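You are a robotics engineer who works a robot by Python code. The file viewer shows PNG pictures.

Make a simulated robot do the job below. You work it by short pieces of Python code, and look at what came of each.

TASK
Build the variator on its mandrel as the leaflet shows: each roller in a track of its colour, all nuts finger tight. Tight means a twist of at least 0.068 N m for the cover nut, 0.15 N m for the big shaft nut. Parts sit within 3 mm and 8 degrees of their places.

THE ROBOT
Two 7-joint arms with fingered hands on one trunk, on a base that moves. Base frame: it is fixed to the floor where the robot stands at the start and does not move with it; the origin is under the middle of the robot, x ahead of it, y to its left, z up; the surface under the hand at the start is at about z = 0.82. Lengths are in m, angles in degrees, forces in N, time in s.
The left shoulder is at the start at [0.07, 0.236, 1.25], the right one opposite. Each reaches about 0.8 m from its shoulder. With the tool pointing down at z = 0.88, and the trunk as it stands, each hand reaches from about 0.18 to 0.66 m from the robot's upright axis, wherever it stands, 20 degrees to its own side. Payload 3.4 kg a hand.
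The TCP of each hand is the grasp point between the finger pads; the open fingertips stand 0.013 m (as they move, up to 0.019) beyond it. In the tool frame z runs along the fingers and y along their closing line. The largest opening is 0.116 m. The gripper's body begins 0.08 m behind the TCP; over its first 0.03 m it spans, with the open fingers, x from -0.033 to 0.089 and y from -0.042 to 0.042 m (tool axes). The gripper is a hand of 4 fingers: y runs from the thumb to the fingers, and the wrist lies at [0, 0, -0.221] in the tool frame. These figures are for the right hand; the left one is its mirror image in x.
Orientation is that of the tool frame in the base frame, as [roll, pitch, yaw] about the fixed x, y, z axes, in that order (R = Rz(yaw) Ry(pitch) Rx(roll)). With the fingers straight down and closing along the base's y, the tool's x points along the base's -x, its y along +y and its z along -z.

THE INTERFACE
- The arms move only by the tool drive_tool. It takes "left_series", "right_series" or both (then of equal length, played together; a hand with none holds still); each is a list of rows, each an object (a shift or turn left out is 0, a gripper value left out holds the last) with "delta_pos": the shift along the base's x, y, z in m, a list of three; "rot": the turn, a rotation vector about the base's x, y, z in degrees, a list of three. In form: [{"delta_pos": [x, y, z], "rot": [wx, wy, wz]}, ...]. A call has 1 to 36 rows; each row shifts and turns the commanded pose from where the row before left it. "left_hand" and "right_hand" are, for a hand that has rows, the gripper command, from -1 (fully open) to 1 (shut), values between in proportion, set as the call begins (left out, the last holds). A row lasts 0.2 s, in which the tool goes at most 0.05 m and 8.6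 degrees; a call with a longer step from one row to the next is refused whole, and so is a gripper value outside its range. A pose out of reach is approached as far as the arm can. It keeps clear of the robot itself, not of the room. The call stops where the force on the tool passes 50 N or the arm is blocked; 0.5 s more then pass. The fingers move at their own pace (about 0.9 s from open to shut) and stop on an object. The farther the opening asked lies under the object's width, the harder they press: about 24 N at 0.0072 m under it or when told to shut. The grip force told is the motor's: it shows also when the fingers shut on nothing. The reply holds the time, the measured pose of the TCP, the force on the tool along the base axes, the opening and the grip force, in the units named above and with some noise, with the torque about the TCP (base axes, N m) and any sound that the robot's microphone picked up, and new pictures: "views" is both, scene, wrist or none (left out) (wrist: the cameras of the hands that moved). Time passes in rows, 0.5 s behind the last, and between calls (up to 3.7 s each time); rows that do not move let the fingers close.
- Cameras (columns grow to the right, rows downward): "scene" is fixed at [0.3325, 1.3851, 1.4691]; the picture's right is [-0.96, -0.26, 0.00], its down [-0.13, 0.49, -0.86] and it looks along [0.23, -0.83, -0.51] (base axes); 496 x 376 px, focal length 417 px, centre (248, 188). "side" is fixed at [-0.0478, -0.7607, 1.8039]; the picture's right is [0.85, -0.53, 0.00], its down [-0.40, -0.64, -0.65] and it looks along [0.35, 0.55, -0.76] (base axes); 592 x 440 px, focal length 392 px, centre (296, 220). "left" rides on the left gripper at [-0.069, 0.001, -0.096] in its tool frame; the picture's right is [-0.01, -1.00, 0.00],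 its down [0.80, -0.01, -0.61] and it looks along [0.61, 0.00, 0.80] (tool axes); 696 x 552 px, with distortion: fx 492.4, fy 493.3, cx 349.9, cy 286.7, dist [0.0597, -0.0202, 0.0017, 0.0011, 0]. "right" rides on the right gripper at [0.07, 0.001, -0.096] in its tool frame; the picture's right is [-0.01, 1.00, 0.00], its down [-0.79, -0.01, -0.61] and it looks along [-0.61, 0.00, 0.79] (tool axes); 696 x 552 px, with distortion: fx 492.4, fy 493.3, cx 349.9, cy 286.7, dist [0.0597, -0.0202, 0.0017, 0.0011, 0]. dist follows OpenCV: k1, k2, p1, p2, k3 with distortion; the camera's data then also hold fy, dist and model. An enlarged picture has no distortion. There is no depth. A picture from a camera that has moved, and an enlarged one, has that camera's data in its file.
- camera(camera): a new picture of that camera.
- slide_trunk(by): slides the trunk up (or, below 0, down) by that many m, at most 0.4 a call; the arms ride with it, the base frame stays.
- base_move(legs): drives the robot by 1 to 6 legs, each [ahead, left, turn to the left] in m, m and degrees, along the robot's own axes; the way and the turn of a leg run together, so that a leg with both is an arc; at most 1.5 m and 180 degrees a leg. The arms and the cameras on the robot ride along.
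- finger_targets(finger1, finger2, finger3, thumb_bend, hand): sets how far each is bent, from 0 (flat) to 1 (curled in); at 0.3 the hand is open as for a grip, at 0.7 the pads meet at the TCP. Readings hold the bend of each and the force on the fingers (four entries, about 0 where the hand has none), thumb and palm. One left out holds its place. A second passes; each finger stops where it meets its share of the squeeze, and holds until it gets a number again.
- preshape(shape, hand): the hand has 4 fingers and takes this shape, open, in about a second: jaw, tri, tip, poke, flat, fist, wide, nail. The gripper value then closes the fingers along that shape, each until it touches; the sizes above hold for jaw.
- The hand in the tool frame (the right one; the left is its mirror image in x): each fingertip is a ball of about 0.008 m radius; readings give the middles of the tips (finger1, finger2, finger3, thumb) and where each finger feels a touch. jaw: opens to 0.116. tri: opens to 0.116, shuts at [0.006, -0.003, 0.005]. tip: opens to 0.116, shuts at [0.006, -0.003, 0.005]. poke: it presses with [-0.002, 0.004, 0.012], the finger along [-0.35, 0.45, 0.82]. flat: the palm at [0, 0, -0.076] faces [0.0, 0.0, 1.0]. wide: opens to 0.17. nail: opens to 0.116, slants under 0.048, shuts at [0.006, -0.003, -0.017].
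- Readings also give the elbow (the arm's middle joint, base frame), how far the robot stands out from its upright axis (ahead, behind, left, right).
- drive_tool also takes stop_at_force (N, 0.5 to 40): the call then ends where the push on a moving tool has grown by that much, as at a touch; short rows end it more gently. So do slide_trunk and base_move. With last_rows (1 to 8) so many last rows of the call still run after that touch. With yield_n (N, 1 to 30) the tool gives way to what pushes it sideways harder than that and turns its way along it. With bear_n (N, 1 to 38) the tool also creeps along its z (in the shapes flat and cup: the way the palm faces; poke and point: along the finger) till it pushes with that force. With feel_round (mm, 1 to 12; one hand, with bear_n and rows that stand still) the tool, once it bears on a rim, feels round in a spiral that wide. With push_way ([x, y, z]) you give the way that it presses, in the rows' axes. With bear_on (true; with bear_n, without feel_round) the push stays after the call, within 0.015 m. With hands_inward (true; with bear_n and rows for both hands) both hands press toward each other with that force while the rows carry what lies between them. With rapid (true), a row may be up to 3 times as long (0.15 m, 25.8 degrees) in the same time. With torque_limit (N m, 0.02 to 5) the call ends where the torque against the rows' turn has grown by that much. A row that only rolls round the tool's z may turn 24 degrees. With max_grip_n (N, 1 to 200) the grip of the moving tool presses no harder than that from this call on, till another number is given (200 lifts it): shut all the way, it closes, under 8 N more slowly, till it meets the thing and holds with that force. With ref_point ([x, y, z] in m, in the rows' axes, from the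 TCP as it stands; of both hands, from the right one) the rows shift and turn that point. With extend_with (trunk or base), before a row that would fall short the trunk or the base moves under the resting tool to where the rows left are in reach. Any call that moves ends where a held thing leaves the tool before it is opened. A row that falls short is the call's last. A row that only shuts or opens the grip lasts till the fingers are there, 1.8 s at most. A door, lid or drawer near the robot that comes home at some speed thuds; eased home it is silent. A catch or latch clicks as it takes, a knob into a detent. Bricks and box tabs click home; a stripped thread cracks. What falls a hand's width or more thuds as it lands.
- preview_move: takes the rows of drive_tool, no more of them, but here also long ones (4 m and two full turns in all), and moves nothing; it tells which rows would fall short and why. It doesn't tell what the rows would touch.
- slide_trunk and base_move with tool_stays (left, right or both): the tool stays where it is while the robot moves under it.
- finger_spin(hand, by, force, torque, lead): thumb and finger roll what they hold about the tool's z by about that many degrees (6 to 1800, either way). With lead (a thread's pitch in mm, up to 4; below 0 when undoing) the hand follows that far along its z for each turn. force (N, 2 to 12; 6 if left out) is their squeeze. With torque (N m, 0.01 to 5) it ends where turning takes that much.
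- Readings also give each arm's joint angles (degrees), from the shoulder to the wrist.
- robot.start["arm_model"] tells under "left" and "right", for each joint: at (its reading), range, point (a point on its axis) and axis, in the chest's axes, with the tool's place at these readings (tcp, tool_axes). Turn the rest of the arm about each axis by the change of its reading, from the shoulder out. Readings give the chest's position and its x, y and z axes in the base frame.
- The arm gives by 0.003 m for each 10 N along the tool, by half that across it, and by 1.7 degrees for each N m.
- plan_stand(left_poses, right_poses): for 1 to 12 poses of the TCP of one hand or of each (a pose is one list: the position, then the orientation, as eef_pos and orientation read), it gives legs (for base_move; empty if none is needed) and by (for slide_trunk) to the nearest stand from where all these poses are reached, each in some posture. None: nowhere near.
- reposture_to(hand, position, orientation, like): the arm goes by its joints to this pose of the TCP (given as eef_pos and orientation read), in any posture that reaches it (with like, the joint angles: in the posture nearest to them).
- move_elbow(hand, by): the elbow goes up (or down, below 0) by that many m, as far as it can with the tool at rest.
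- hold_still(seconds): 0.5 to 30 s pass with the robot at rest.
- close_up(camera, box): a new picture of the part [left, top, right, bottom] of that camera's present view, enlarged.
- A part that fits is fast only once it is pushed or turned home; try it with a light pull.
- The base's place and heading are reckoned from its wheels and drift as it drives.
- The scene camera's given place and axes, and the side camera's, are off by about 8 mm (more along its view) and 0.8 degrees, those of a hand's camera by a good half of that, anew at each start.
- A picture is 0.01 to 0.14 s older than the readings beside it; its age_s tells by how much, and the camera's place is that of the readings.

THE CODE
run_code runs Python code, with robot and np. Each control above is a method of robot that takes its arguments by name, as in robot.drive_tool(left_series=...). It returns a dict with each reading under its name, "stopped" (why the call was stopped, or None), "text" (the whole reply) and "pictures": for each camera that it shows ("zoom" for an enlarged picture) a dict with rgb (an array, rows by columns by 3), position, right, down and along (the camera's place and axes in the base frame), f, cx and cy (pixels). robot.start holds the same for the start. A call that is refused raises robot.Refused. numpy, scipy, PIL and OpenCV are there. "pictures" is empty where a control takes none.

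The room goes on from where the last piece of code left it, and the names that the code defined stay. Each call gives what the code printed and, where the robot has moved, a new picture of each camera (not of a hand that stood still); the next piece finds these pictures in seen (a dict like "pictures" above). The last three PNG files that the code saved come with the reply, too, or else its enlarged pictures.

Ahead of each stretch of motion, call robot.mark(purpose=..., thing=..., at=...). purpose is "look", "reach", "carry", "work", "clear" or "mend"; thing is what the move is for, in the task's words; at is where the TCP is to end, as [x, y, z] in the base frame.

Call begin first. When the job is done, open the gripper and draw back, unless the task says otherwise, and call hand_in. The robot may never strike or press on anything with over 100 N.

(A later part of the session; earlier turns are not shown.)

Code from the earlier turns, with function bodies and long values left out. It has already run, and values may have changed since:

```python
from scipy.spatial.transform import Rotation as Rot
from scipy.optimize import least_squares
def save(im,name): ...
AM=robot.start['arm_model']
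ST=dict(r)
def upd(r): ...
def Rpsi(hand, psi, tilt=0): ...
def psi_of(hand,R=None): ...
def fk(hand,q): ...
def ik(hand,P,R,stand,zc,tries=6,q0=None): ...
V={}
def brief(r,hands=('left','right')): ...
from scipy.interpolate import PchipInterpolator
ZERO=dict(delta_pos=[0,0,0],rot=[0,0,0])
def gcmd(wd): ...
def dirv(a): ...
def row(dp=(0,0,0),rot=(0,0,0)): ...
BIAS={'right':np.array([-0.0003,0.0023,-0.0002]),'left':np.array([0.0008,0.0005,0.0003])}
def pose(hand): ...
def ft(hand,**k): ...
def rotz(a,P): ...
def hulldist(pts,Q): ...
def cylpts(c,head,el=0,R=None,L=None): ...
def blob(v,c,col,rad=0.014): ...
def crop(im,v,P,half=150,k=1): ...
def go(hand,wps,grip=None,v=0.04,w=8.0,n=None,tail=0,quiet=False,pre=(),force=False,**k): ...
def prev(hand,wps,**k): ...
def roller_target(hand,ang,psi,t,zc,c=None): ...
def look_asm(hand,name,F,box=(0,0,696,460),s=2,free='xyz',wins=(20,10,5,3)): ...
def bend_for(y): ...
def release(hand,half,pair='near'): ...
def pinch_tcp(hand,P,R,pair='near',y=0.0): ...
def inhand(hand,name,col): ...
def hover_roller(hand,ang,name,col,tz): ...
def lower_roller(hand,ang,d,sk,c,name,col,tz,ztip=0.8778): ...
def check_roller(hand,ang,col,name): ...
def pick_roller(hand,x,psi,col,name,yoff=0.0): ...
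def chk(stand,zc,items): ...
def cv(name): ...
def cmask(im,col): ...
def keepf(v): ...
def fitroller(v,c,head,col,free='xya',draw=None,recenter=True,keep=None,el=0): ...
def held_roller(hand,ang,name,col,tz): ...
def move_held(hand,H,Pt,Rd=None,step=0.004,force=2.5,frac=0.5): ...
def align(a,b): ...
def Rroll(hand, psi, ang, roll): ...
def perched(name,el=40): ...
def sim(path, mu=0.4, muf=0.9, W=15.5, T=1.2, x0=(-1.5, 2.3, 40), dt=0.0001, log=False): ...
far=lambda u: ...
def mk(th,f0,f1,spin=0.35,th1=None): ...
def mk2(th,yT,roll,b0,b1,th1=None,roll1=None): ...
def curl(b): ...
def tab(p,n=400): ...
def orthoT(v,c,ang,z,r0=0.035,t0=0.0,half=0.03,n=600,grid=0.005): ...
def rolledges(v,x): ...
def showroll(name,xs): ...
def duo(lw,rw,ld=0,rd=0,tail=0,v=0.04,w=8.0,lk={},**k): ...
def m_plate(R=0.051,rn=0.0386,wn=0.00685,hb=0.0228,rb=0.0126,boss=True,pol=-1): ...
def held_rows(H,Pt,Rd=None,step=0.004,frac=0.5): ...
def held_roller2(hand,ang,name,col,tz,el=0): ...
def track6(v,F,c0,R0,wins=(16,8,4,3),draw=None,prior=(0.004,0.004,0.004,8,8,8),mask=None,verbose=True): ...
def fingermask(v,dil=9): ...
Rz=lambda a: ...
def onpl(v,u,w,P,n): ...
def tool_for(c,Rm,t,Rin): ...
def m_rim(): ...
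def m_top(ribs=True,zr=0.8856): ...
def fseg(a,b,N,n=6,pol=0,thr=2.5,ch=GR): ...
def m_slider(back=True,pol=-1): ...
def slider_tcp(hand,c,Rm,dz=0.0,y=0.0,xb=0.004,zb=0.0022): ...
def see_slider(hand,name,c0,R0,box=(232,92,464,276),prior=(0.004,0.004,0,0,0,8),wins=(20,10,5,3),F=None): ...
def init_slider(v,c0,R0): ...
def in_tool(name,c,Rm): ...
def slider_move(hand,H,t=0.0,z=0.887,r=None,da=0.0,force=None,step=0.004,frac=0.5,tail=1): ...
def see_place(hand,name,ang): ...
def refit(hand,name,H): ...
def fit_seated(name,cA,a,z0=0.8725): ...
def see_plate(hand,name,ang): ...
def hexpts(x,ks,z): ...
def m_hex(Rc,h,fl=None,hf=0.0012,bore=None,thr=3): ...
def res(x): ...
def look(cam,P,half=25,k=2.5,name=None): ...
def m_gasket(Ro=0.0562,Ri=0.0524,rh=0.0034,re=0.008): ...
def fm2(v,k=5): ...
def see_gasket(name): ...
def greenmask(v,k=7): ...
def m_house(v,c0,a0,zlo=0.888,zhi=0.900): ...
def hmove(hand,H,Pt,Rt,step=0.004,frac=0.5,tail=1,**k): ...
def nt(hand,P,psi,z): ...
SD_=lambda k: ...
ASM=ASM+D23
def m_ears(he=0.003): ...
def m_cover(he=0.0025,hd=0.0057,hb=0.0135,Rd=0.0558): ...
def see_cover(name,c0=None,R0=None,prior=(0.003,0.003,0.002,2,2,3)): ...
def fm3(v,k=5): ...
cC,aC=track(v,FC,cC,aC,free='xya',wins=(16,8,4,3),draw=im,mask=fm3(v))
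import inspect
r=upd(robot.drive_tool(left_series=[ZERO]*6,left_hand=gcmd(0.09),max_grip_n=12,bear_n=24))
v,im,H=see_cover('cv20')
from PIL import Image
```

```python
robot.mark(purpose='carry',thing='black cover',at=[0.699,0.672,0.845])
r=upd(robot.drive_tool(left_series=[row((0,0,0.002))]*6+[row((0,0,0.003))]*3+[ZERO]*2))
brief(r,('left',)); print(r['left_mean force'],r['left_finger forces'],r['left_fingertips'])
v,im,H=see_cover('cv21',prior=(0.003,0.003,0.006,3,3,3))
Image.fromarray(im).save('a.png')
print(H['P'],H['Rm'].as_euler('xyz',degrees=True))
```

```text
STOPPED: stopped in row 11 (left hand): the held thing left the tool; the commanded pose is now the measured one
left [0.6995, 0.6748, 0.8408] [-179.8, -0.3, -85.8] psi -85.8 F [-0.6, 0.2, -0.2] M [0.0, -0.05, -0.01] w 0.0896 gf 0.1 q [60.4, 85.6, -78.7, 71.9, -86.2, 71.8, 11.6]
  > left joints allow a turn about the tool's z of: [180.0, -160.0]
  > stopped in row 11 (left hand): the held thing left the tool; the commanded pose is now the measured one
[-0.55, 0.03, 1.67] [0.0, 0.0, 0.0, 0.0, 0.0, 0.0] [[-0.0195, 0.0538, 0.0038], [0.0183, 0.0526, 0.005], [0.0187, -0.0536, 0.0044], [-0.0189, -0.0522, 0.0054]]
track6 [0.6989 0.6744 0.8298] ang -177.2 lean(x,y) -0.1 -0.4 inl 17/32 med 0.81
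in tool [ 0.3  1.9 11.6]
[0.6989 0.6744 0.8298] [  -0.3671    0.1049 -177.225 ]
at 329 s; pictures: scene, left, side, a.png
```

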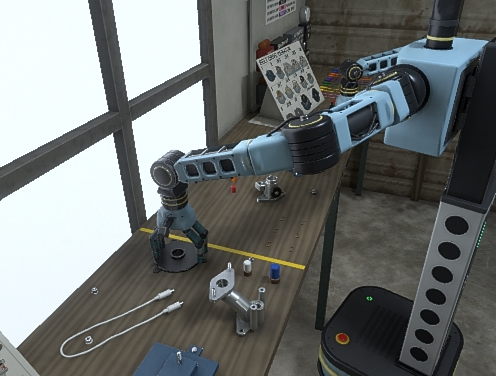

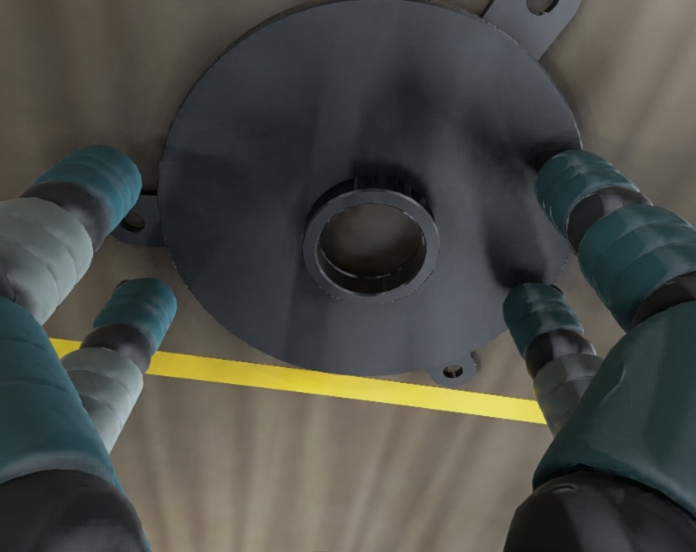

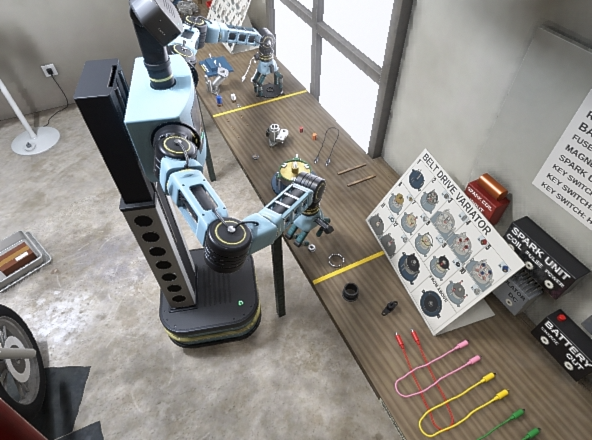

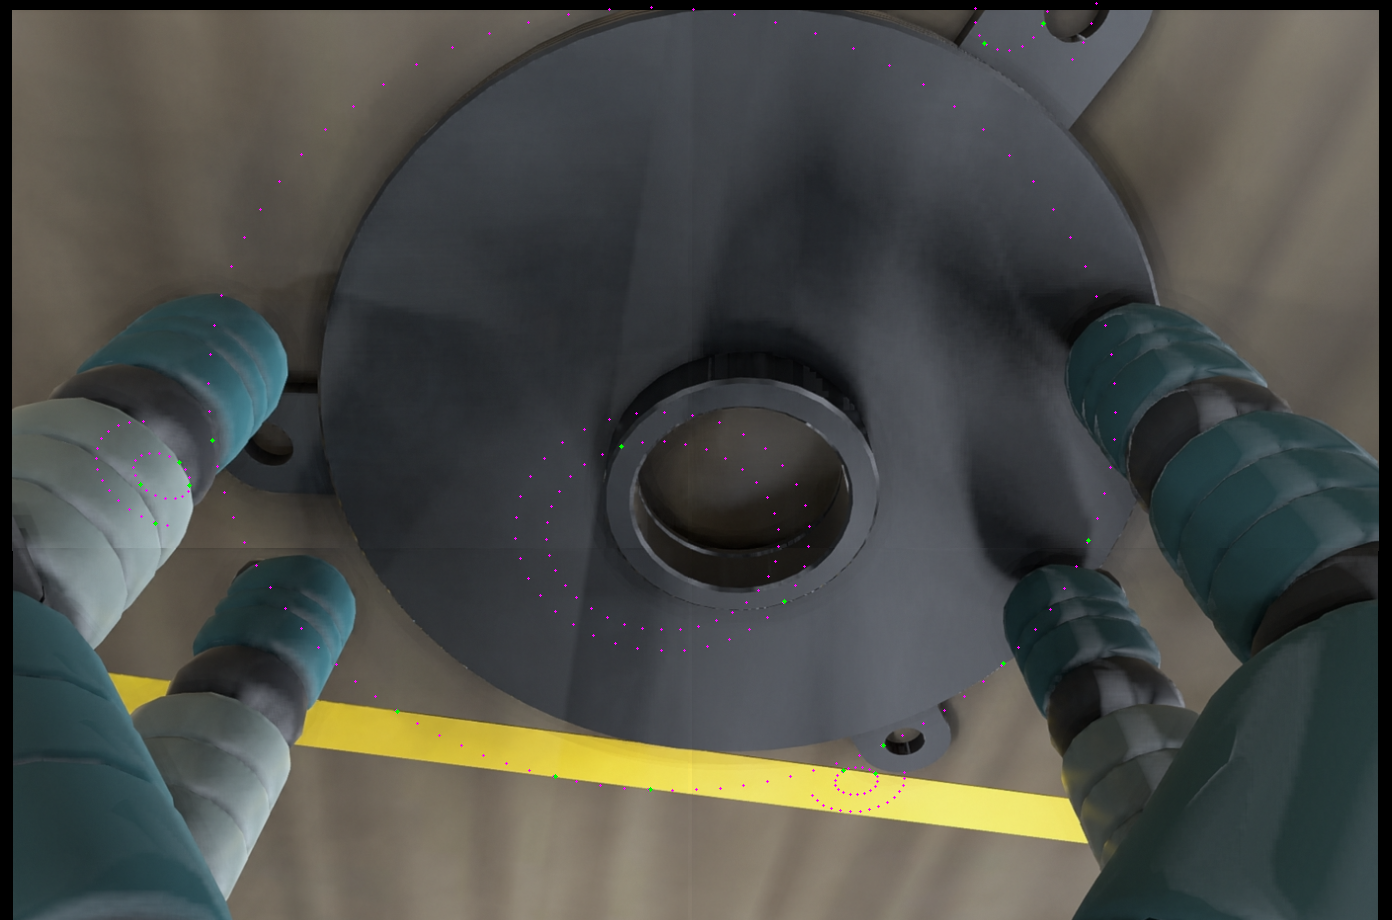

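```python
v,im,H=see_cover('cv22',c0=np.array([0.691,0.673,0.8205]),R0=Rz(183.5),prior=(0.005,0.005,0.001,1,1,4))
v,im,H=see_cover('cv22',c0=H['P'],R0=H['Rm'],prior=(0.003,0.003,0.001,1,1,3))
Image.fromarray(im).save('a.png')
print(H['P'],H['Rm'].as_euler('xyz',degrees=True))
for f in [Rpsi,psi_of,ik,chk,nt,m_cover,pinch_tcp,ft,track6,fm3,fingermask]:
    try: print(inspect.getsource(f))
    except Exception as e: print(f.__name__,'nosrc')
print(BIAS)
```

```text
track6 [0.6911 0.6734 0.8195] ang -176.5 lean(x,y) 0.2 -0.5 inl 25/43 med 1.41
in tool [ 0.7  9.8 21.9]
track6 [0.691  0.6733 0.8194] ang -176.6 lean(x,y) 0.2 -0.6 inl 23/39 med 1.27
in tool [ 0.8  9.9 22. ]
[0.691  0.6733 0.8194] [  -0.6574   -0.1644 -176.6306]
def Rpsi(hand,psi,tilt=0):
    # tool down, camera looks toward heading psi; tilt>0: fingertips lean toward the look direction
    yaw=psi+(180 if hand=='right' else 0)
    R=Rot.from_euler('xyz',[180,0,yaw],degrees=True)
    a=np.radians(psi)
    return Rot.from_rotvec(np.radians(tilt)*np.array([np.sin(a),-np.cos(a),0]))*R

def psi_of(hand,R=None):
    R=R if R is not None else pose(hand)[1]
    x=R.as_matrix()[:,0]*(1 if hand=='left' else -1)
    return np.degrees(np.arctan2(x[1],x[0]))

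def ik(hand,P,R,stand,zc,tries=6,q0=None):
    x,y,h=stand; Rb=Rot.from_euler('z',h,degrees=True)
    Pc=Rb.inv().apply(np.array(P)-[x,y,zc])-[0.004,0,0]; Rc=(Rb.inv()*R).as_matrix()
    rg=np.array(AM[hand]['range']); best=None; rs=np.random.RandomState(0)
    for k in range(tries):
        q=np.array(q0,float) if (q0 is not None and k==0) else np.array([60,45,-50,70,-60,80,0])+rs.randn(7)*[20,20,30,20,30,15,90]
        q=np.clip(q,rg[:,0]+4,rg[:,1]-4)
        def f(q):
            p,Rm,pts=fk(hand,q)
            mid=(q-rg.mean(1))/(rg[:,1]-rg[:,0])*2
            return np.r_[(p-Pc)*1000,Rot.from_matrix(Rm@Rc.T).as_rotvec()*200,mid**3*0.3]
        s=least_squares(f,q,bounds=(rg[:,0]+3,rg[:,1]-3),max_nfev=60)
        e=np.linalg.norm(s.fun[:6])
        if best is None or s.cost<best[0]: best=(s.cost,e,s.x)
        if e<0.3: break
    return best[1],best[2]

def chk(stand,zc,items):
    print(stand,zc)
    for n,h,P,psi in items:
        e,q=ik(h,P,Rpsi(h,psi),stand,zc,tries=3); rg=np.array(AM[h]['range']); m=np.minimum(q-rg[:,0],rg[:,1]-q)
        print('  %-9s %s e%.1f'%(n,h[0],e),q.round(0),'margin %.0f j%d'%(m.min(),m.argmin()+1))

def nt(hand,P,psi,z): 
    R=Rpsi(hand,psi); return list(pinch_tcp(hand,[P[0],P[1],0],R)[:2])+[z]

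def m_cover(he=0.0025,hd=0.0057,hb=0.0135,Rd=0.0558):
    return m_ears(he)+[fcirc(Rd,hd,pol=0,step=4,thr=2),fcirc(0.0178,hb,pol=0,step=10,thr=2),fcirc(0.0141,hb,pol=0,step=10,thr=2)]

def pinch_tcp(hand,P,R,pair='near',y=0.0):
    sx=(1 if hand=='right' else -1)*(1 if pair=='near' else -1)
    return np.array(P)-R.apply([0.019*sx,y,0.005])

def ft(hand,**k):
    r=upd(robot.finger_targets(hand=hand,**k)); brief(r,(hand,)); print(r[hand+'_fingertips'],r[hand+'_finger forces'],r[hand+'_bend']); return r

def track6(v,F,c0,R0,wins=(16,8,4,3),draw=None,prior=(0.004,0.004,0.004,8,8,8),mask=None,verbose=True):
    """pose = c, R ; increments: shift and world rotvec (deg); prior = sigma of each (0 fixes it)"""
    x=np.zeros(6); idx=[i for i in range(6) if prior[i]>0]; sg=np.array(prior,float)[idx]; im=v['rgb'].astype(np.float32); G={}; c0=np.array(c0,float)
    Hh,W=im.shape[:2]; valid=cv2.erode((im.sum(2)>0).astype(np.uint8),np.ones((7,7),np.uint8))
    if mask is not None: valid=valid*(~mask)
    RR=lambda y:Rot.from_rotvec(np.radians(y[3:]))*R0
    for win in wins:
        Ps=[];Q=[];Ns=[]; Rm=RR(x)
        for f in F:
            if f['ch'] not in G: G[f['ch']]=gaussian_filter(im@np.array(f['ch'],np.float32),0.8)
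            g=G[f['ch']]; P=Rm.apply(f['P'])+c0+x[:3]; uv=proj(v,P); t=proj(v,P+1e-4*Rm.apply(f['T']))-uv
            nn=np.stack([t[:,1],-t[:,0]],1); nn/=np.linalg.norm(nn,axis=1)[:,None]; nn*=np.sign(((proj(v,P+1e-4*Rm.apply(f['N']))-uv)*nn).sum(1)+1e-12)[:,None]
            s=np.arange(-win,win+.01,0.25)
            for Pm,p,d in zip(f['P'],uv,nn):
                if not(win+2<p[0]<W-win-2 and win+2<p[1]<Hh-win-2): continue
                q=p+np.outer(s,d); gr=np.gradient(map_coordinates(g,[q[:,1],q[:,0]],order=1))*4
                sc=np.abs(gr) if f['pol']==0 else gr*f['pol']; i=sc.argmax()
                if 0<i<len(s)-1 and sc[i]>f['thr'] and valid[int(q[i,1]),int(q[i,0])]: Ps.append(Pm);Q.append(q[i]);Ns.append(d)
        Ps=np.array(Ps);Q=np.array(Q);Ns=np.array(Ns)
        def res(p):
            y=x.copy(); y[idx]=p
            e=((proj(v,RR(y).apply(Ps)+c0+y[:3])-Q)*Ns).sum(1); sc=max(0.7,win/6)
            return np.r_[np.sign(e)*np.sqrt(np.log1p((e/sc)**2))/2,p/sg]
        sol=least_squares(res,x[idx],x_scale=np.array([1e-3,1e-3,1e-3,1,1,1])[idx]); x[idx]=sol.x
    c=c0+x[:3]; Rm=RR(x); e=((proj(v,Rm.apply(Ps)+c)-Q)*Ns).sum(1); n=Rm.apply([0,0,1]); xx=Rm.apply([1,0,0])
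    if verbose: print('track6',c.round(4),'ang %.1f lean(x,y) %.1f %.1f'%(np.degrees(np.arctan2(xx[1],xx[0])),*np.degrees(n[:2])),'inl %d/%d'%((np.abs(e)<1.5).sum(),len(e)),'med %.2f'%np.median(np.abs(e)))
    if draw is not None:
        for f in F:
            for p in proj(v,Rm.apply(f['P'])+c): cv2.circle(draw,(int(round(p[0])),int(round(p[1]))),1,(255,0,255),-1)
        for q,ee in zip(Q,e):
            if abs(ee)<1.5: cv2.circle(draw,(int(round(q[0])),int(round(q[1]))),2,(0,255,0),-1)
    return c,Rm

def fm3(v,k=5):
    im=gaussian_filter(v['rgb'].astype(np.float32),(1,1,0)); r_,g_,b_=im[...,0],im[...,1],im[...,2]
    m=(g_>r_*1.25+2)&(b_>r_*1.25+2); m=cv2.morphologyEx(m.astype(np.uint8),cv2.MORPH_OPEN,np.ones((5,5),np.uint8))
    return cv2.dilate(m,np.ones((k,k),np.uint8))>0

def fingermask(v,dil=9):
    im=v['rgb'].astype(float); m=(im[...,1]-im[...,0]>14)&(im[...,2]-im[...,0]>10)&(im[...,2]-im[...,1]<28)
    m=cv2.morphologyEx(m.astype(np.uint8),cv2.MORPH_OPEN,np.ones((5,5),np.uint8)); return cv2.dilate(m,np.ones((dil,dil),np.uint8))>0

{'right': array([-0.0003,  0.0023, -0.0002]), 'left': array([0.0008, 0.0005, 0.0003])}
at 329 s; pictures: a.png
```

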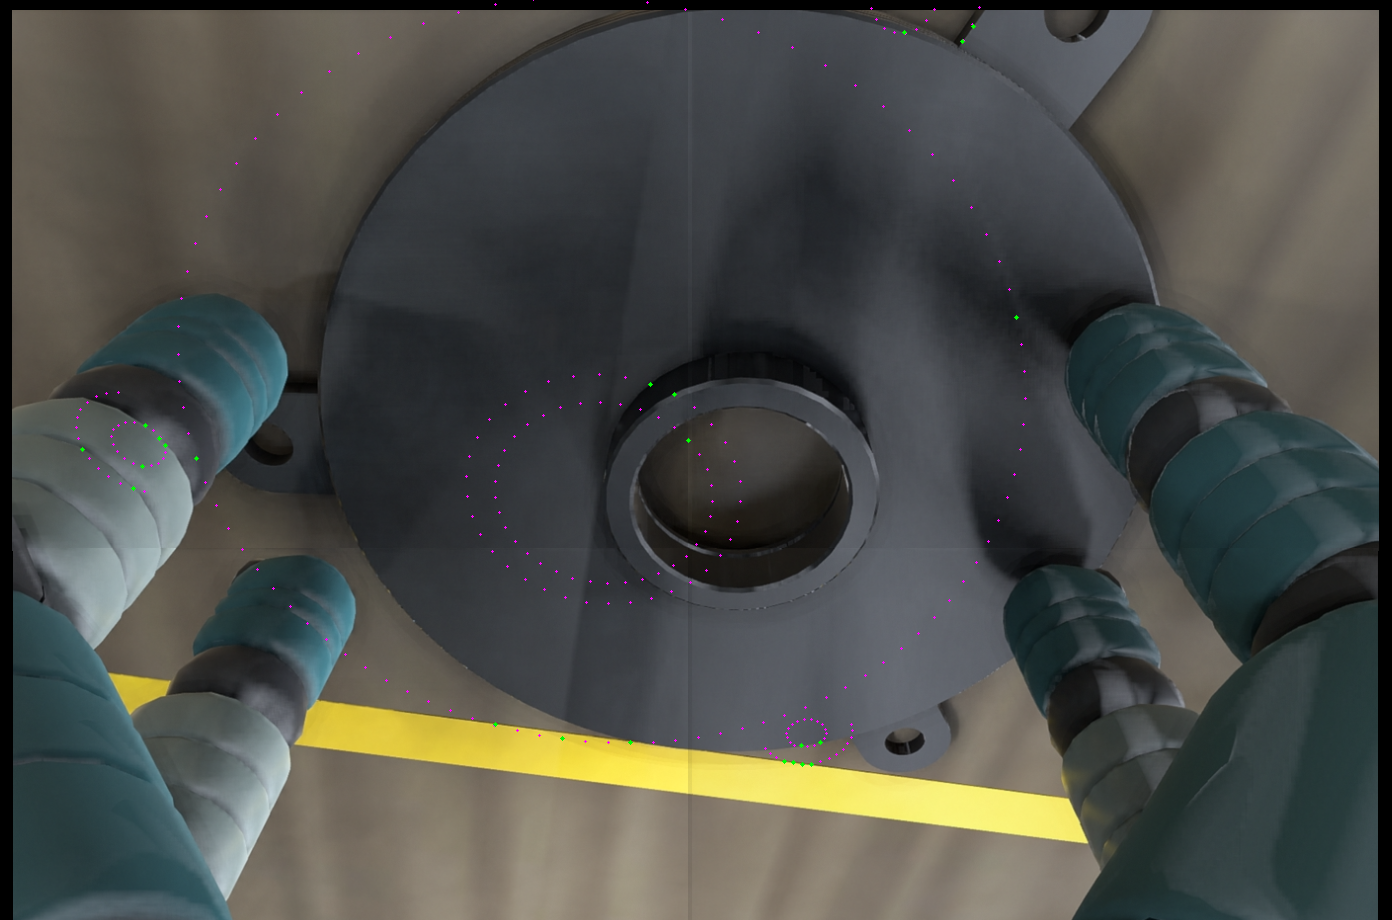

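```python
v,im,H=see_cover('cv22',c0=np.array([0.7085,0.674,0.8205]),R0=Rz(183.5),prior=(0.005,0.005,0.001,1,1,4))
v,im,H=see_cover('cv22',c0=H['P'],R0=H['Rm'],prior=(0.003,0.003,0.001,1,1,3))
Image.fromarray(im).save('a.png')
print(H['P'],H['Rm'].as_euler('xyz',degrees=True))
z=robot.close_up(camera='left',box=[290,160,450,290])['pictures']['zoom']; Image.fromarray(z['rgb']).save('b.png')
z=robot.close_up(camera='left',box=[420,0,600,140])['pictures']['zoom']; Image.fromarray(z['rgb']).save('c.png')
```

```text
track6 [0.7089 0.6742 0.8198] ang -177.4 lean(x,y) 0.3 0.3 inl 149/176 med 0.59
in tool [ 1.2 -8.  21.7]
track6 [0.709  0.6742 0.8199] ang -177.5 lean(x,y) 0.3 0.3 inl 142/180 med 0.64
in tool [ 1.2 -8.1 21.7]
[0.709  0.6742 0.8199] [   0.308    -0.2833 -177.4783]
at 329 s; pictures: a.png, b.png, c.png
```

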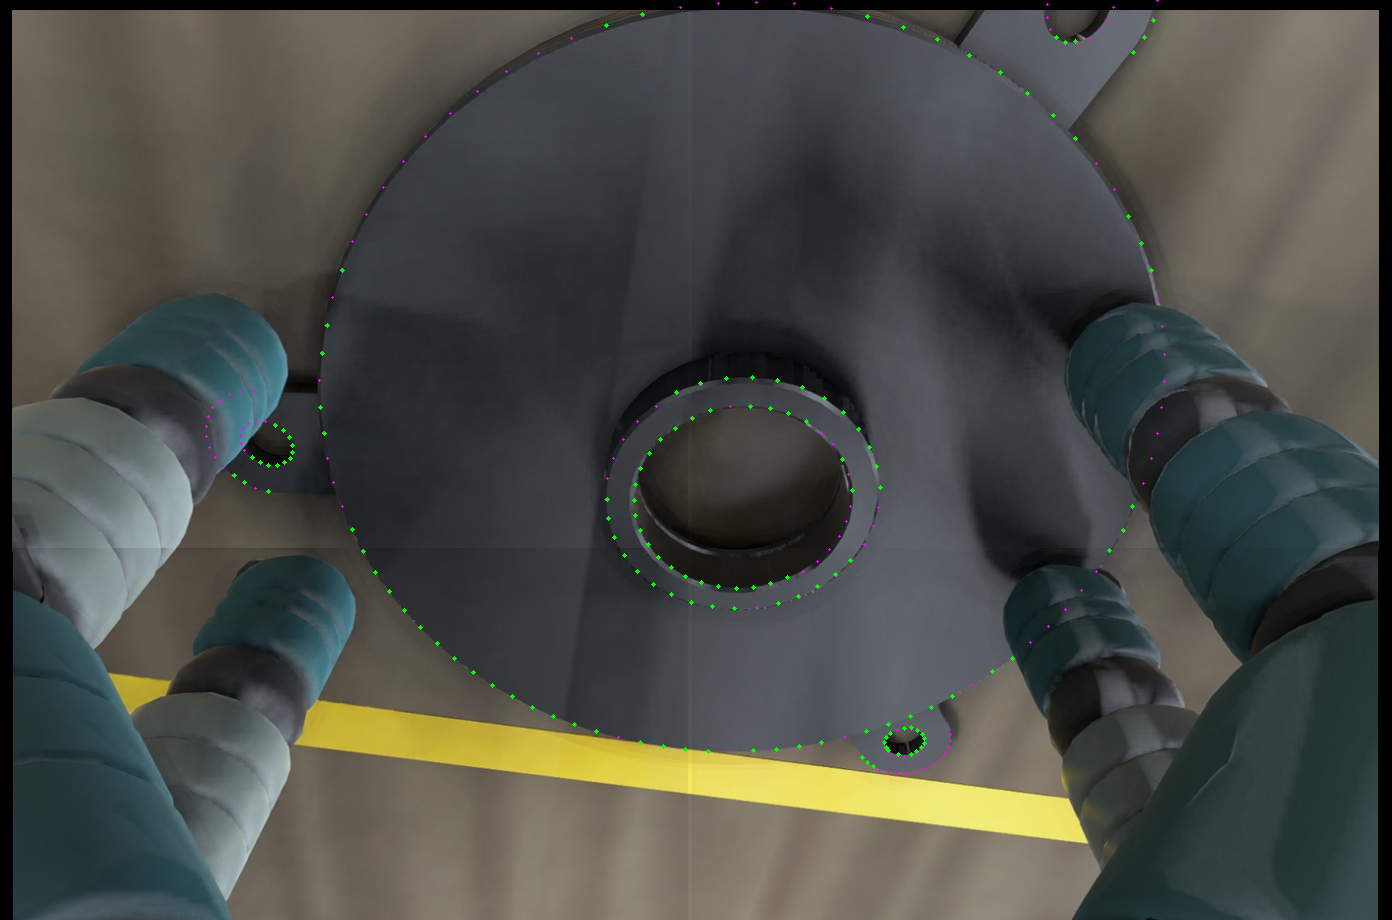

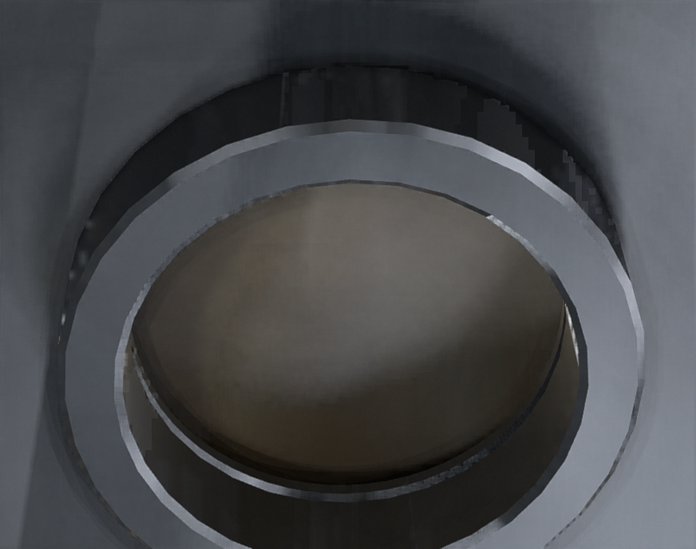

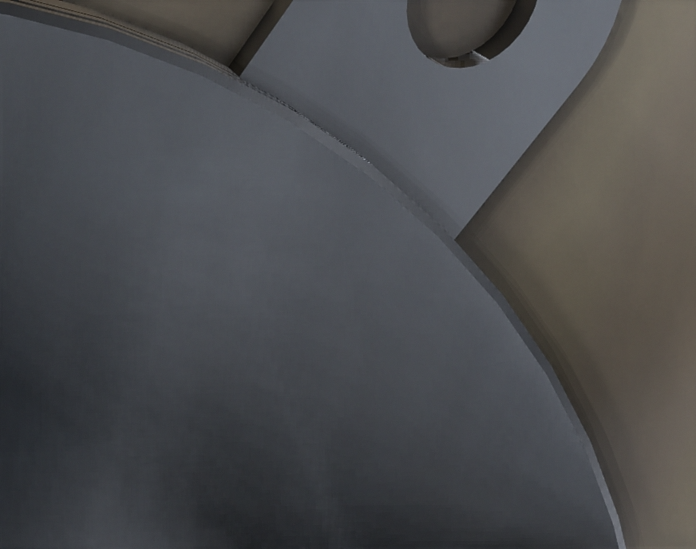

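```python
cC=np.array([0.709,0.6742,0.8205]); aC=182.5
stM=(0.108,0.260,-21.8); zc=1.178
print(ASM, AM['left']['range'])
q0=ST['left_joint angles']
def fkw(hand,q,stand=stM,zc=zc):
    p,Rm,pts=fk(hand,q); Rb=Rot.from_euler('z',stand[2],degrees=True)
    return Rb.apply(np.array(pts)+[0.004,0,0])+[stand[0],stand[1],zc]
for tl in (-75,):
  for h in (15,25,35,50,65):
    for nm,P,hh in (('cover',cC+[0,0,0.0138],h),('mand',ASM+[0,0,0.8863+0.0138],h-128.9),('mand up',ASM+[0,0,0.95],h-128.9)):
        R=Rpsi('left',hh+180,tl); T=pinch_tcp('left',P,R,'far')
        e,q=ik('left',T,R,stM,zc,tries=5,q0=q0); rg=np.array(AM['left']['range']); m=np.minimum(q-rg[:,0],rg[:,1]-q)
        pts=fkw('left',q)
        print(tl,h,nm,'e%.1f'%e,q.round(0),'margin %.0f j%d'%(m.min(),m.argmin()+1),'elbow',pts[3].round(2),'wrist',pts[5].round(3))
```

```text
[0.4847 0.0995 0.    ] [[-66.0, 170.0], [-23.0, 147.0], [-147.0, 147.0], [2.0, 144.0], [-164.0, 164.0], [-115.0, 115.0], [-172.0, 172.0]]
-75 15 cover e0.0 [ -54.   58.   19.  105.  -45.  -40. -151.] margin 12 j1 elbow [0.26 0.71 1.08] wrist [0.502 0.619 0.911]
-75 15 mand e0.0 [  81.   48. -116.  104.    6.   32.  147.] margin 25 j7 elbow [0.51 0.55 1.13] wrist [0.571 0.295 0.977]
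-75 15 mand up e0.0 [  91.   50. -119.  110.    7.   31.  152.] margin 20 j7 elbow [0.51 0.56 1.17] wrist [0.571 0.295 1.027]
-75 25 cover e0.0 [ -52.   75.    6.  106.  -31.  -61. -143.] margin 14 j1 elbow [0.33 0.71 1.11] wrist [0.515 0.584 0.911]
-75 25 mand e0.0 [  77.   52. -114.  112.   16.   19.  136.] margin 32 j4 elbow [0.5  0.57 1.13] wrist [0.536 0.307 0.977]
-75 25 mand up e0.0 [  92.   53. -122.  118.   26.   18.  135.] margin 25 j3 elbow [0.51 0.57 1.17] wrist [0.536 0.307 1.027]
-75 35 cover e0.0 [ -27.   78.  -17.  106.  -21.  -74. -144.] margin 28 j7 elbow [0.35 0.7  1.11] wrist [0.534 0.552 0.911]
-75 35 mand e0.0 [  64.   57. -102.  119.   39.    6.  110.] margin 25 j4 elbow [0.48 0.59 1.1 ] wrist [0.499 0.313 0.977]
-75 35 mand up e0.0 [  77.   59. -107.  126.   57.    4.  100.] margin 18 j4 elbow [0.49 0.6  1.13] wrist [0.499 0.313 1.027]
-75 50 cover e0.0 [  -1.   71.  -35.  100.  -13.  -88. -150.] margin 22 j7 elbow [0.37 0.68 1.07] wrist [0.572 0.51  0.911]
-75 50 mand e0.0 [  -4.   37.  -35.  128. -132.   27. -111.] margin 16 j4 elbow [0.33 0.59 0.95] wrist [0.444 0.309 0.977]
-75 50 mand up e0.0 [   8.   46.  -42.  135. -143.   28.  -86.] margin 9 j4 elbow [0.38 0.6  0.98] wrist [0.444 0.309 1.027]
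-75 65 cover e0.0 [  73.   66. -120.   90. -160.   97.   50.] margin 4 j5 elbow [0.46 0.63 1.13] wrist [0.619 0.48  0.911]
-75 65 mand e0.0 [ -25.    8.  -25.  132. -154.   35. -119.] margin 10 j5 elbow [0.19 0.51 0.92] wrist [0.391 0.292 0.977]
-75 65 mand up e0.0 [ -21.    8.  -26.  139. -160.   45. -111.] margin 4 j5 elbow [0.2  0.5  0.92] wrist [0.391 0.292 1.027]
at 329 s; pictures: none, as the robot has not moved
```

```python
def longrows(hand,poses,start=None,nper=4):
    rows=[]; p,R=start or pose(hand)
    for P,Rn in poses:
        ps0=psi_of(hand,R); dz=(psi_of(hand,Rn)-ps0+180)%360-180
        rv=((Rz(dz)*R).inv()*Rn).as_rotvec(); n=nper if (abs(dz)>20 or np.linalg.norm(rv)>0.3) else 1
        Rl=R
        for i in range(1,n+1):
            Ri=Rz(dz*i/n)*R*Rot.from_rotvec(rv*i/n); rows.append(row((np.array(P)-p)/n,np.degrees((Ri*Rl.inv()).as_rotvec()))); Rl=Ri
        p,R=np.array(P),Rn
    return rows
for tl in (-75,):
  for h in (25,35,45,55,65):
    R1=Rpsi('left',h+180,tl); R2=Rpsi('left',h-128.9+180,tl)
    T=lambda P,R:pinch_tcp('left',P,R,'far')
    ps=[(T(cC+[0,0,0.05],R1),R1),(T(cC+[0,0,0.0138],R1),R1),(T(cC+[0,0,0.13],R1),R1),(T(ASM+[0,0,0.95],R2),R2),(T(ASM+[0,0,0.90],R2),R2)]
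    rows=longrows('left',ps,nper=8)
    t=robot.preview_move(left_series=rows)
    print(h,len(rows),t['text'][:900]); print()
```

```text
25 19 left hand would fall short: row 7, 8, 9, 10, 11, 12, 13, 14, 15, 16, 17, 18, 19 (row 7: joint 2, 5 at its end (1 is at the shoulder); short by 0.001 m and 3.0 degrees; another posture of the arm reaches the last pose; with extend_with the robot looks for a place from which the rows are in reach)
left fingertips at the last pose, as now bent (base frame): [[0.534, 0.078, 0.937], [0.535, 0.087, 0.9], [0.432, 0.113, 0.9], [0.43, 0.103, 0.936]]

35 19 left hand would fall short: row 9, 11, 12, 13, 14, 15, 16, 17, 18, 19 (row 9: joint 1, 5 at its end (1 is at the shoulder); short by 0.018 m and 0.0 degrees; another posture of the arm reaches the last pose; with extend_with the robot looks for a place from which the rows are in reach)
left fingertips at the last pose, as now bent (base frame): [[0.538, 0.087, 0.937], [0.537, 0.096, 0.9], [0.432, 0.104, 0.9], [0.431, 0.094, 0.936]]

45 19 left hand would fall short: row 7, 8, 9, 10, 11, 12, 13, 14, 15, 16, 17, 18, 19 (row 7: joint 5 at its end (1 is at the shoulder); short by 0.003 m and 5.0 degrees; another posture of the arm reaches the last pose; with extend_with the robot looks for a place from which the rows are in reach)
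left fingertips at the last pose, as now bent (base frame): [[0.539, 0.096, 0.937], [0.537, 0.105, 0.9], [0.432, 0.094, 0.9], [0.433, 0.084, 0.936]]

55 19 left hand would fall short: row 10, 11, 12, 13, 14, 15, 16, 17, 18, 19 (row 10: joint 3, 5 at its end (1 is at the shoulder); short by 0.098 m and 0.0 degrees; another posture of the arm reaches the last pose; with extend_with the robot looks for a place from which the rows are in reach)
left fingertips at the last pose, as now bent (base frame): [[0.539, 0.105, 0.937], [0.535, 0.114, 0.9], [0.433, 0.085, 0.9], [0.436, 0.075, 0.936]]

65 19 left hand would fall short: row 11, 12, 13, 14, 15, 16, 17, 18, 19 (row 11: joint 3, 5 at its end (1 is at the shoulder); short by 0.038 m and 8.0 degrees; another posture of the arm reaches the last pose; with extend_with the robot looks for a place from which the rows are in reach)
left fingertips at the last pose, as now bent (base frame): [[0.537, 0.115, 0.937], [0.532, 0.122, 0.9], [0.436, 0.076, 0.9], [0.441, 0.067, 0.936]]
at 329 s; pictures: scene, side
```

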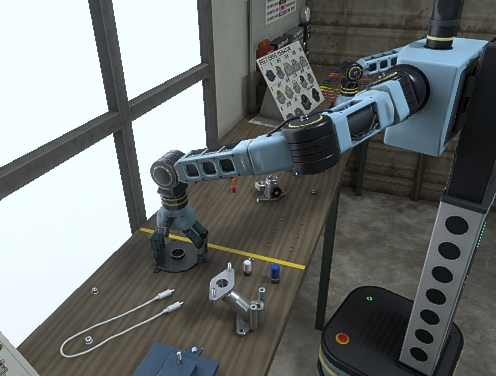

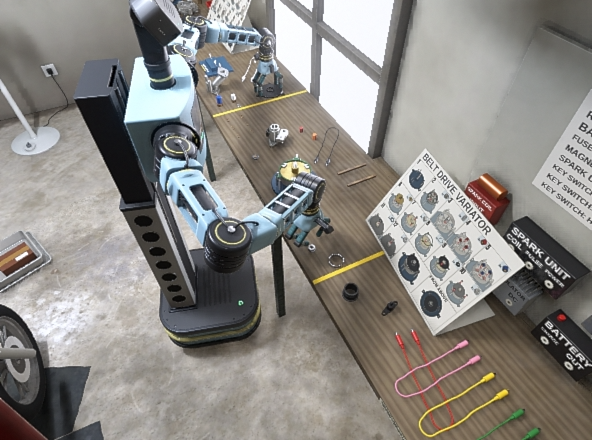

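```python
def fkT(hand,q,stand=stM,zc=zc):
    p,Rm,pts=fk(hand,q); Rb=Rot.from_euler('z',stand[2],degrees=True)
    return Rb.apply(np.array(p)+[0.004,0,0])+[stand[0],stand[1],zc], Rb*Rot.from_matrix(Rm)
def ikn(hand,P,R,q0,stand=stM,zc=zc,wq=0.02,wl=0.5):
    x,y,h=stand; Rb=Rz(h); Pc=Rb.inv().apply(np.array(P)-[x,y,zc])-[0.004,0,0]; Rc=(Rb.inv()*R).as_matrix(); rg=np.array(AM[hand]['range']); q0=np.array(q0,float)
    def f(q):
        p,Rm,pts=fk(hand,q); mid=(q-rg.mean(1))/(rg[:,1]-rg[:,0])*2
        return np.r_[(p-Pc)*1000,Rot.from_matrix(Rm@Rc.T).as_rotvec()*200,mid**5*wl,(q-q0)*wq]
    s=least_squares(f,np.clip(q0,rg[:,0]+3.1,rg[:,1]-3.1),bounds=(rg[:,0]+3,rg[:,1]-3)); return np.linalg.norm(s.fun[:6]),s.x
print(fkT('left',q0)[0],pose('left')[0])
def behind(P): # distance in front of the bench's back edge
    return 0.044-np.dot(np.array(P)[:2]-[0.828,0.828],dirv(-21.8)[:2])
hC=38; TL=-74
R1=Rpsi('left',hC+180,TL); Th=pinch_tcp('left',cC+[0,0,0.06]-0.02*np.r_[dirv(hC)[:2],0],R1,'far')
for qq in ([20,75,-55,105,-15,-80,-140],[-10,75,-30,105,-20,-75,-145],[50,70,-90,105,0,-80,-140]):
    e,q1=ikn('left',Th,R1,qq); print('end',e.round(2),q1.round(0),fkw('left',q1)[3].round(3))
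e,q1=ikn('left',Th,R1,[20,75,-55,105,-15,-80,-140])
for S,Rs in (([0.66,0.65,0.89],Rpsi('left',274)),([0.60,0.63,0.90],Rpsi('left',274)),([0.66,0.56,0.91],Rpsi('left',270,0)*Rot.from_euler('x',-30,degrees=True)),([0.66,0.56,0.91],Rpsi('left',270,0)*Rot.from_euler('x',30,degrees=True))):
    e,qs=ikn('left',S,Rs,q0); print('start',S,e.round(2),qs.round(0),Rs.apply([0,0,1]).round(2))
    for a in np.linspace(0,1,7):
        q=qs+(q1-qs)*a; P,R=fkT('left',q); tips=P+R.apply([[sx*0.033,sy*0.06,0.013] for sx in(-1,1) for sy in(-1,1)])
        print('   ',P.round(3),'low %.3f'%tips[:,2].min(),'to back edge %.3f'%min(behind(t) for t in tips),'elbow',fkw('left',q)[3].round(2),'wr',fkw('left',q)[5].round(2))
```

```text
[0.6957 0.6767 0.8472] [0.7003 0.6753 0.8411]
end 0.0 [  15.   92.  -61.  117.   -8.  -82. -140.] [0.379 0.699 1.168]
end 0.01 [ -12.   93.  -35.  117.   -7.  -82. -138.] [0.384 0.697 1.174]
end 0.0 [  47.   92.  -92.  117.   -9.  -82. -141.] [0.375 0.701 1.165]
start [0.66, 0.65, 0.89] 0.0 [ 62.  95. -76.  89. -87.  76.  20.] [-0. -0. -1.]
    [0.66 0.65 0.89] low 0.877 to back edge 0.065 elbow [0.37 0.7  1.18] wr [0.66 0.65 1.11]
    [0.709 0.557 0.88 ] low 0.840 to back edge -0.007 elbow [0.37 0.7  1.18] wr [0.65 0.63 1.08]
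    [0.749 0.495 0.899] low 0.845 to back edge -0.066 elbow [0.37 0.7  1.18] wr [0.63 0.6  1.05]
    [0.781 0.483 0.924] low 0.859 to back edge -0.085 elbow [0.38 0.7  1.18] wr [0.61 0.58 1.03]
    [0.792 0.52  0.931] low 0.863 to back edge -0.072 elbow [0.38 0.7  1.18] wr [0.59 0.56 1.  ]
    [0.766 0.589 0.918] low 0.857 to back edge -0.036 elbow [0.38 0.7  1.17] wr [0.56 0.55 0.98]
    [0.694 0.662 0.9  ] low 0.865 to back edge 0.044 elbow [0.38 0.7  1.17] wr [0.53 0.53 0.96]
start [0.6, 0.63, 0.9] 0.01 [ 61. 107. -78. 108. -87.  73.  27.] [-0. -0. -1.]
    [0.6  0.63 0.9 ] low 0.887 to back edge 0.114 elbow [0.32 0.72 1.21] wr [0.6  0.63 1.12]
    [0.651 0.536 0.894] low 0.854 to back edge 0.038 elbow [0.34 0.71 1.21] wr [0.6  0.61 1.1 ]
    [0.7   0.474 0.914] low 0.858 to back edge -0.029 elbow [0.35 0.71 1.21] wr [0.59 0.59 1.07]
    [0.745 0.465 0.936] low 0.873 to back edge -0.059 elbow [0.36 0.71 1.2 ] wr [0.58 0.57 1.04]
    [0.771 0.507 0.941] low 0.872 to back edge -0.057 elbow [0.37 0.7  1.19] wr [0.57 0.56 1.01]
    [0.757 0.582 0.924] low 0.862 to back edge -0.030 elbow [0.38 0.7  1.18] wr [0.55 0.54 0.99]
    [0.694 0.662 0.9  ] low 0.865 to back edge 0.044 elbow [0.38 0.7  1.17] wr [0.53 0.53 0.96]
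start [0.66, 0.56, 0.91] 0.01 [ 75.  65. -83.  61. -83. 110.  18.] [-0.5   0.   -0.87]
    [0.66 0.56 0.91] low 0.869 to back edge 0.046 elbow [0.48 0.62 1.15] wr [0.77 0.56 1.1 ]
    [0.703 0.481 0.851] low 0.826 to back edge -0.030 elbow [0.46 0.64 1.13] wr [0.74 0.56 1.06]
    [0.748 0.423 0.847] low 0.794 to back edge -0.100 elbow [0.44 0.66 1.13] wr [0.7  0.55 1.02]
    [0.79  0.42  0.869] low 0.811 to back edge -0.126 elbow [0.42 0.67 1.13] wr [0.66 0.55 0.99]
    [0.808 0.476 0.886] low 0.818 to back edge -0.107 elbow [0.4  0.68 1.14] wr [0.62 0.55 0.97]
    [0.779 0.569 0.891] low 0.828 to back edge -0.053 elbow [0.39 0.69 1.15] wr [0.57 0.54 0.96]
    [0.694 0.662 0.9  ] low 0.865 to back edge 0.044 elbow [0.38 0.7  1.17] wr [0.53 0.53 0.96]
start [0.66, 0.56, 0.91] 0.03 [  66.  108.  -86.  125. -119.   49.   52.] [ 0.5  -0.   -0.87]
    [0.66 0.56 0.91] low 0.869 to back edge 0.034 elbow [0.31 0.72 1.2 ] wr [0.55 0.56 1.1 ]
    [0.662 0.468 0.91 ] low 0.859 to back edge 0.006 elbow [0.33 0.72 1.21] wr [0.55 0.55 1.08]
    [0.682 0.414 0.94 ] low 0.880 to back edge -0.028 elbow [0.34 0.71 1.21] wr [0.55 0.55 1.06]
    [0.72  0.416 0.969] low 0.903 to back edge -0.046 elbow [0.36 0.71 1.2 ] wr [0.55 0.54 1.04]
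    [0.754 0.473 0.972] low 0.902 to back edge -0.045 elbow [0.37 0.7  1.19] wr [0.55 0.54 1.01]
    [0.752 0.566 0.942] low 0.880 to back edge -0.030 elbow [0.37 0.7  1.18] wr [0.54 0.53 0.99]
    [0.694 0.662 0.9  ] low 0.865 to back edge 0.044 elbow [0.38 0.7  1.17] wr [0.53 0.53 0.96]
at 329 s; pictures: none, as the robot has not moved
```

```python
def jpath(hand,qs,n=400):
    qs=np.array(qs,float); d=np.r_[0,np.cumsum(np.linalg.norm(np.diff(qs,axis=0)*[.5,1,.5,1,.5,1,.5],axis=1))]
    f=PchipInterpolator(d/d[-1],qs); return f(np.linspace(0,1,n))
def path_rows(hand,PR,v=0.04,w=8.0,ease=True):
    P=np.array([p for p,_ in PR]); RR=Rot.concatenate([r for _,r in PR])
    ds=np.maximum(np.linalg.norm(np.diff(P,axis=0),axis=1)/v,np.degrees((RR[1:]*RR[:-1].inv()).magnitude())/w)+1e-9; s=np.r_[0,np.cumsum(ds)]
    N=int(np.ceil(s[-1]+1)); wt=np.ones(N); wt[0]=wt[-1]=0.5; t=np.r_[0,np.cumsum(wt)]/wt.sum()*s[-1]; t[-1]=s[-1]
    from scipy.spatial.transform import Slerp
    Pi=np.stack([np.interp(t,s,P[:,k]) for k in range(3)],1); Ri=Slerp(s,RR)(t)
    return [row(Pi[i+1]-Pi[i],np.degrees((Ri[i+1]*Ri[i].inv()).as_rotvec())) for i in range(N)],Pi,Ri
def flip_path(q_mid,Pend,Rend,qe_guess,qa):
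    e,q1=ikn('left',Pend,Rend,qe_guess)
    Q=jpath('left',[q0,qa,q_mid,q1]); PR=[fkT('left',q) for q in Q]
    p0,R0=pose('left'); dp=p0-PR[0][0]; dR=(R0*PR[0][1].inv()).as_rotvec(); al=np.linspace(1,0,len(PR))
    return [(p+dp*a,Rot.from_rotvec(dR*a)*R) for (p,R),a in zip(PR,al)],q1
hC=38; TL=-74
R1=Rpsi('left',hC+180,TL); R2=Rpsi('left',hC-128.9+180,TL); T=lambda P,R:pinch_tcp('left',P,R,'far')
Th=T(cC+[0,0,0.05]-0.02*np.r_[dirv(hC)[:2],0],R1)
e,qa=ikn('left',[0.675,0.62,0.90],Rpsi('left',272)*Rot.from_euler('x',12,degrees=True),q0); print(qa.round(0))
res={}
for q5 in (-70,-45,-25):
  for q2,q4 in ((108,130),(100,132)):
    qm=[55,q2,-80,q4,q5,0,-10-(q5+70)*0.9]
    PR,q1=flip_path(qm,Th,R1,[45,90,-88,115,-9,-80,-140],qa)
    rows,Pi,Ri=path_rows('left',PR)
    tips=np.array([p+R.apply([[sx*0.03,sy*0.045,0.013] for sx in(-1,1) for sy in(-1,1)]) for p,R in PR[60:]]).reshape(-1,3)
    t=robot.preview_move(left_series=rows)['text'].split('\n')[0] if len(rows)<=36 else 'long'
    print(q5,q2,q4,len(rows),'low %.3f back %.3f'%(tips[:,2].min(),min(behind(t_) for t_ in tips)),t[:200]); res[(q5,q2)]=(rows,Pi,Ri,PR)
```

```text
[ 62. 100. -77. 102. -94.  64.  28.]
-70 108 130 28 low 0.858 back -0.023 every row is in reach
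-70 100 132 31 low 0.858 back -0.032 every row is in reach
-45 108 130 27 low 0.857 back -0.022 every row is in reach
-45 100 132 30 low 0.852 back -0.033 every row is in reach
-25 108 130 28 low 0.854 back -0.019 every row is in reach
-25 100 132 30 low 0.845 back -0.031 every row is in reach
at 329 s; pictures: scene, side
```

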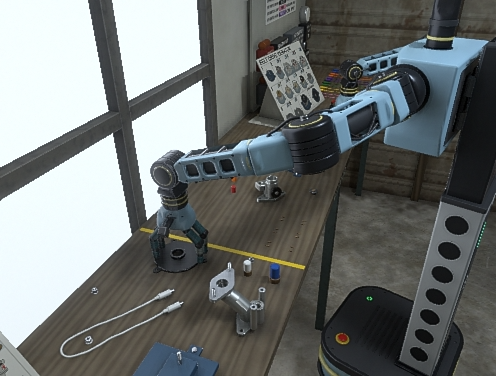

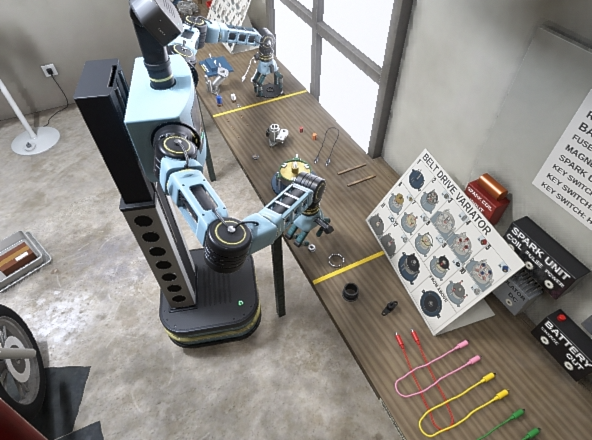

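```python
def flip_path(qs,Pend,Rend,qe_guess):
    e,q1=ikn('left',Pend,Rend,qe_guess)
    Q=jpath('left',[q0]+qs+[q1]); PR=[fkT('left',q) for q in Q]
    p0,R0=pose('left'); dp=p0-PR[0][0]; dR=(R0*PR[0][1].inv()).as_rotvec(); al=np.linspace(1,0,len(PR))
    return [(p+dp*a,Rot.from_rotvec(dR*a)*R) for (p,R),a in zip(PR,al)],Q
def merge(Pi,Ri,k=2):
    idx=list(range(0,len(Pi)-1,k))+[len(Pi)-1]
    return [row(Pi[b]-Pi[a],np.degrees((Ri[b]*Ri[a].inv()).as_rotvec())) for a,b in zip(idx[:-1],idx[1:])]
res={}
for hC in (32,38,45):
  R1=Rpsi('left',hC+180,TL); R2=Rpsi('left',hC-128.9+180,TL)
  Th=T(cC+[0,0,0.05]-0.025*np.r_[dirv(hC)[:2],0],R1)
  for qa,qm,qb in (([60,103,-77,104,-82,62,18],[54,113,-78,134,-40,0,-45],[48,107,-80,134,-15,-52,-108]),):
    PR,Q=flip_path([qa,qm,qb],Th,R1,[45,90,-88,115,-9,-80,-140])
    rows,Pi,Ri=path_rows('left',PR)
    tips=np.array([p+R.apply([[sx*0.03,sy*0.045,0.013] for sx in(-1,1) for sy in(-1,1)]) for p,R in PR[60:]]).reshape(-1,3)
    ps=[(T(cC+[0,0,0.0138],R1),R1),(T(cC+[0,0,0.10],R1),R1),(T(ASM+[0,0,0.95],R2),R2),(T(ASM+[0,0,0.90],R2),R2)]
    rr=merge(Pi,Ri,2); n0=len(rr); rr+=longrows('left',ps,start=(Pi[-1],Ri[-1]),nper=8)
    t=robot.preview_move(left_series=rr)['text'].split('\n')[0]
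    print(hC,len(rows),n0,'low %.3f back %.3f'%(tips[:,2].min(),min(behind(t_) for t_ in tips)),t[:300]); res[hC]=(rows,Pi,Ri,PR,Q)
for p,R in list(zip(res[38][1],res[38][2]))[::2]: print(p.round(3),'dir',R.apply([0,0,1]).round(2),'wr',(p-R.apply([0,0,0.221])).round(3),'cam',(p+R.apply([-0.089,0,-0.096])).round(3))
```

```text
32 27 14 low 0.858 back -0.010 left hand would fall short: row 20, 21, 22 (row 20: joint 4 at its end (1 is at the shoulder); short by 0.069 m and 14.0 degrees; another posture of the arm reaches the last pose; with extend_with the robot looks for a place from which the rows are in reach)
38 27 14 low 0.858 back -0.010 left hand would fall short: row 19, 20, 21, 22, 23, 24 (row 19: joint 4 at its end (1 is at the shoulder); short by 0.03 m and 6.0 degrees; another posture of the arm reaches the last pose; with extend_with the robot looks for a place from which the rows are in reach)
45 27 14 low 0.858 back -0.010 left hand would fall short: row 19, 20, 21, 22, 23, 24, 25 (row 19: joint 4 at its end (1 is at the shoulder); short by 0.045 m and 9.0 degrees; another posture of the arm reaches the last pose; with extend_with the robot looks for a place from which the rows are in reach)
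[0.7   0.675 0.841] dir [ 0. -0. -1.] wr [0.699 0.676 1.062] cam [0.693 0.765 0.937]
[0.671 0.637 0.874] dir [ 0.08 -0.06 -0.99] wr [0.653 0.651 1.094] cam [0.661 0.732 0.964]
[0.644 0.567 0.896] dir [ 0.16 -0.21 -0.96] wr [0.608 0.614 1.109] cam [0.639 0.674 0.971]
[0.629 0.497 0.914] dir [ 0.23 -0.41 -0.88] wr [0.579 0.587 1.11 ] cam [0.635 0.616 0.97 ]
[0.621 0.439 0.94 ] dir [ 0.3  -0.58 -0.76] wr [0.554 0.567 1.108] cam [0.636 0.564 0.978]
[0.625 0.399 0.973] dir [ 0.42 -0.68 -0.6 ] wr [0.532 0.55  1.105] cam [0.64  0.526 0.999]
[0.649 0.394 1.003] dir [ 0.6  -0.67 -0.44] wr [0.517 0.542 1.1  ] cam [0.651 0.523 1.027]
[0.684 0.422 1.017] dir [ 0.77 -0.54 -0.35] wr [0.514 0.541 1.093] cam [0.662 0.546 1.05 ]
[0.707 0.457 1.019] dir [ 0.88 -0.36 -0.3 ] wr [0.512 0.537 1.085] cam [0.661 0.569 1.067]
[0.718 0.493 1.011] dir [ 0.94 -0.17 -0.28] wr [0.51  0.531 1.074] cam [0.653 0.585 1.078]
[0.718 0.527 0.998] dir [ 0.96  0.02 -0.29] wr [0.506 0.523 1.061] cam [0.642 0.592 1.082]
[0.714 0.567 0.972] dir [ 0.93  0.21 -0.3 ] wr [0.508 0.52  1.039] cam [0.635 0.599 1.072]
[0.707 0.612 0.935] dir [ 0.86  0.4  -0.31] wr [0.517 0.523 1.004] cam [0.636 0.61  1.045]
[0.694 0.651 0.898] dir [ 0.78  0.56 -0.29] wr [0.522 0.528 0.962] cam [0.637 0.617 1.011]
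at 329 s; pictures: scene, side
```

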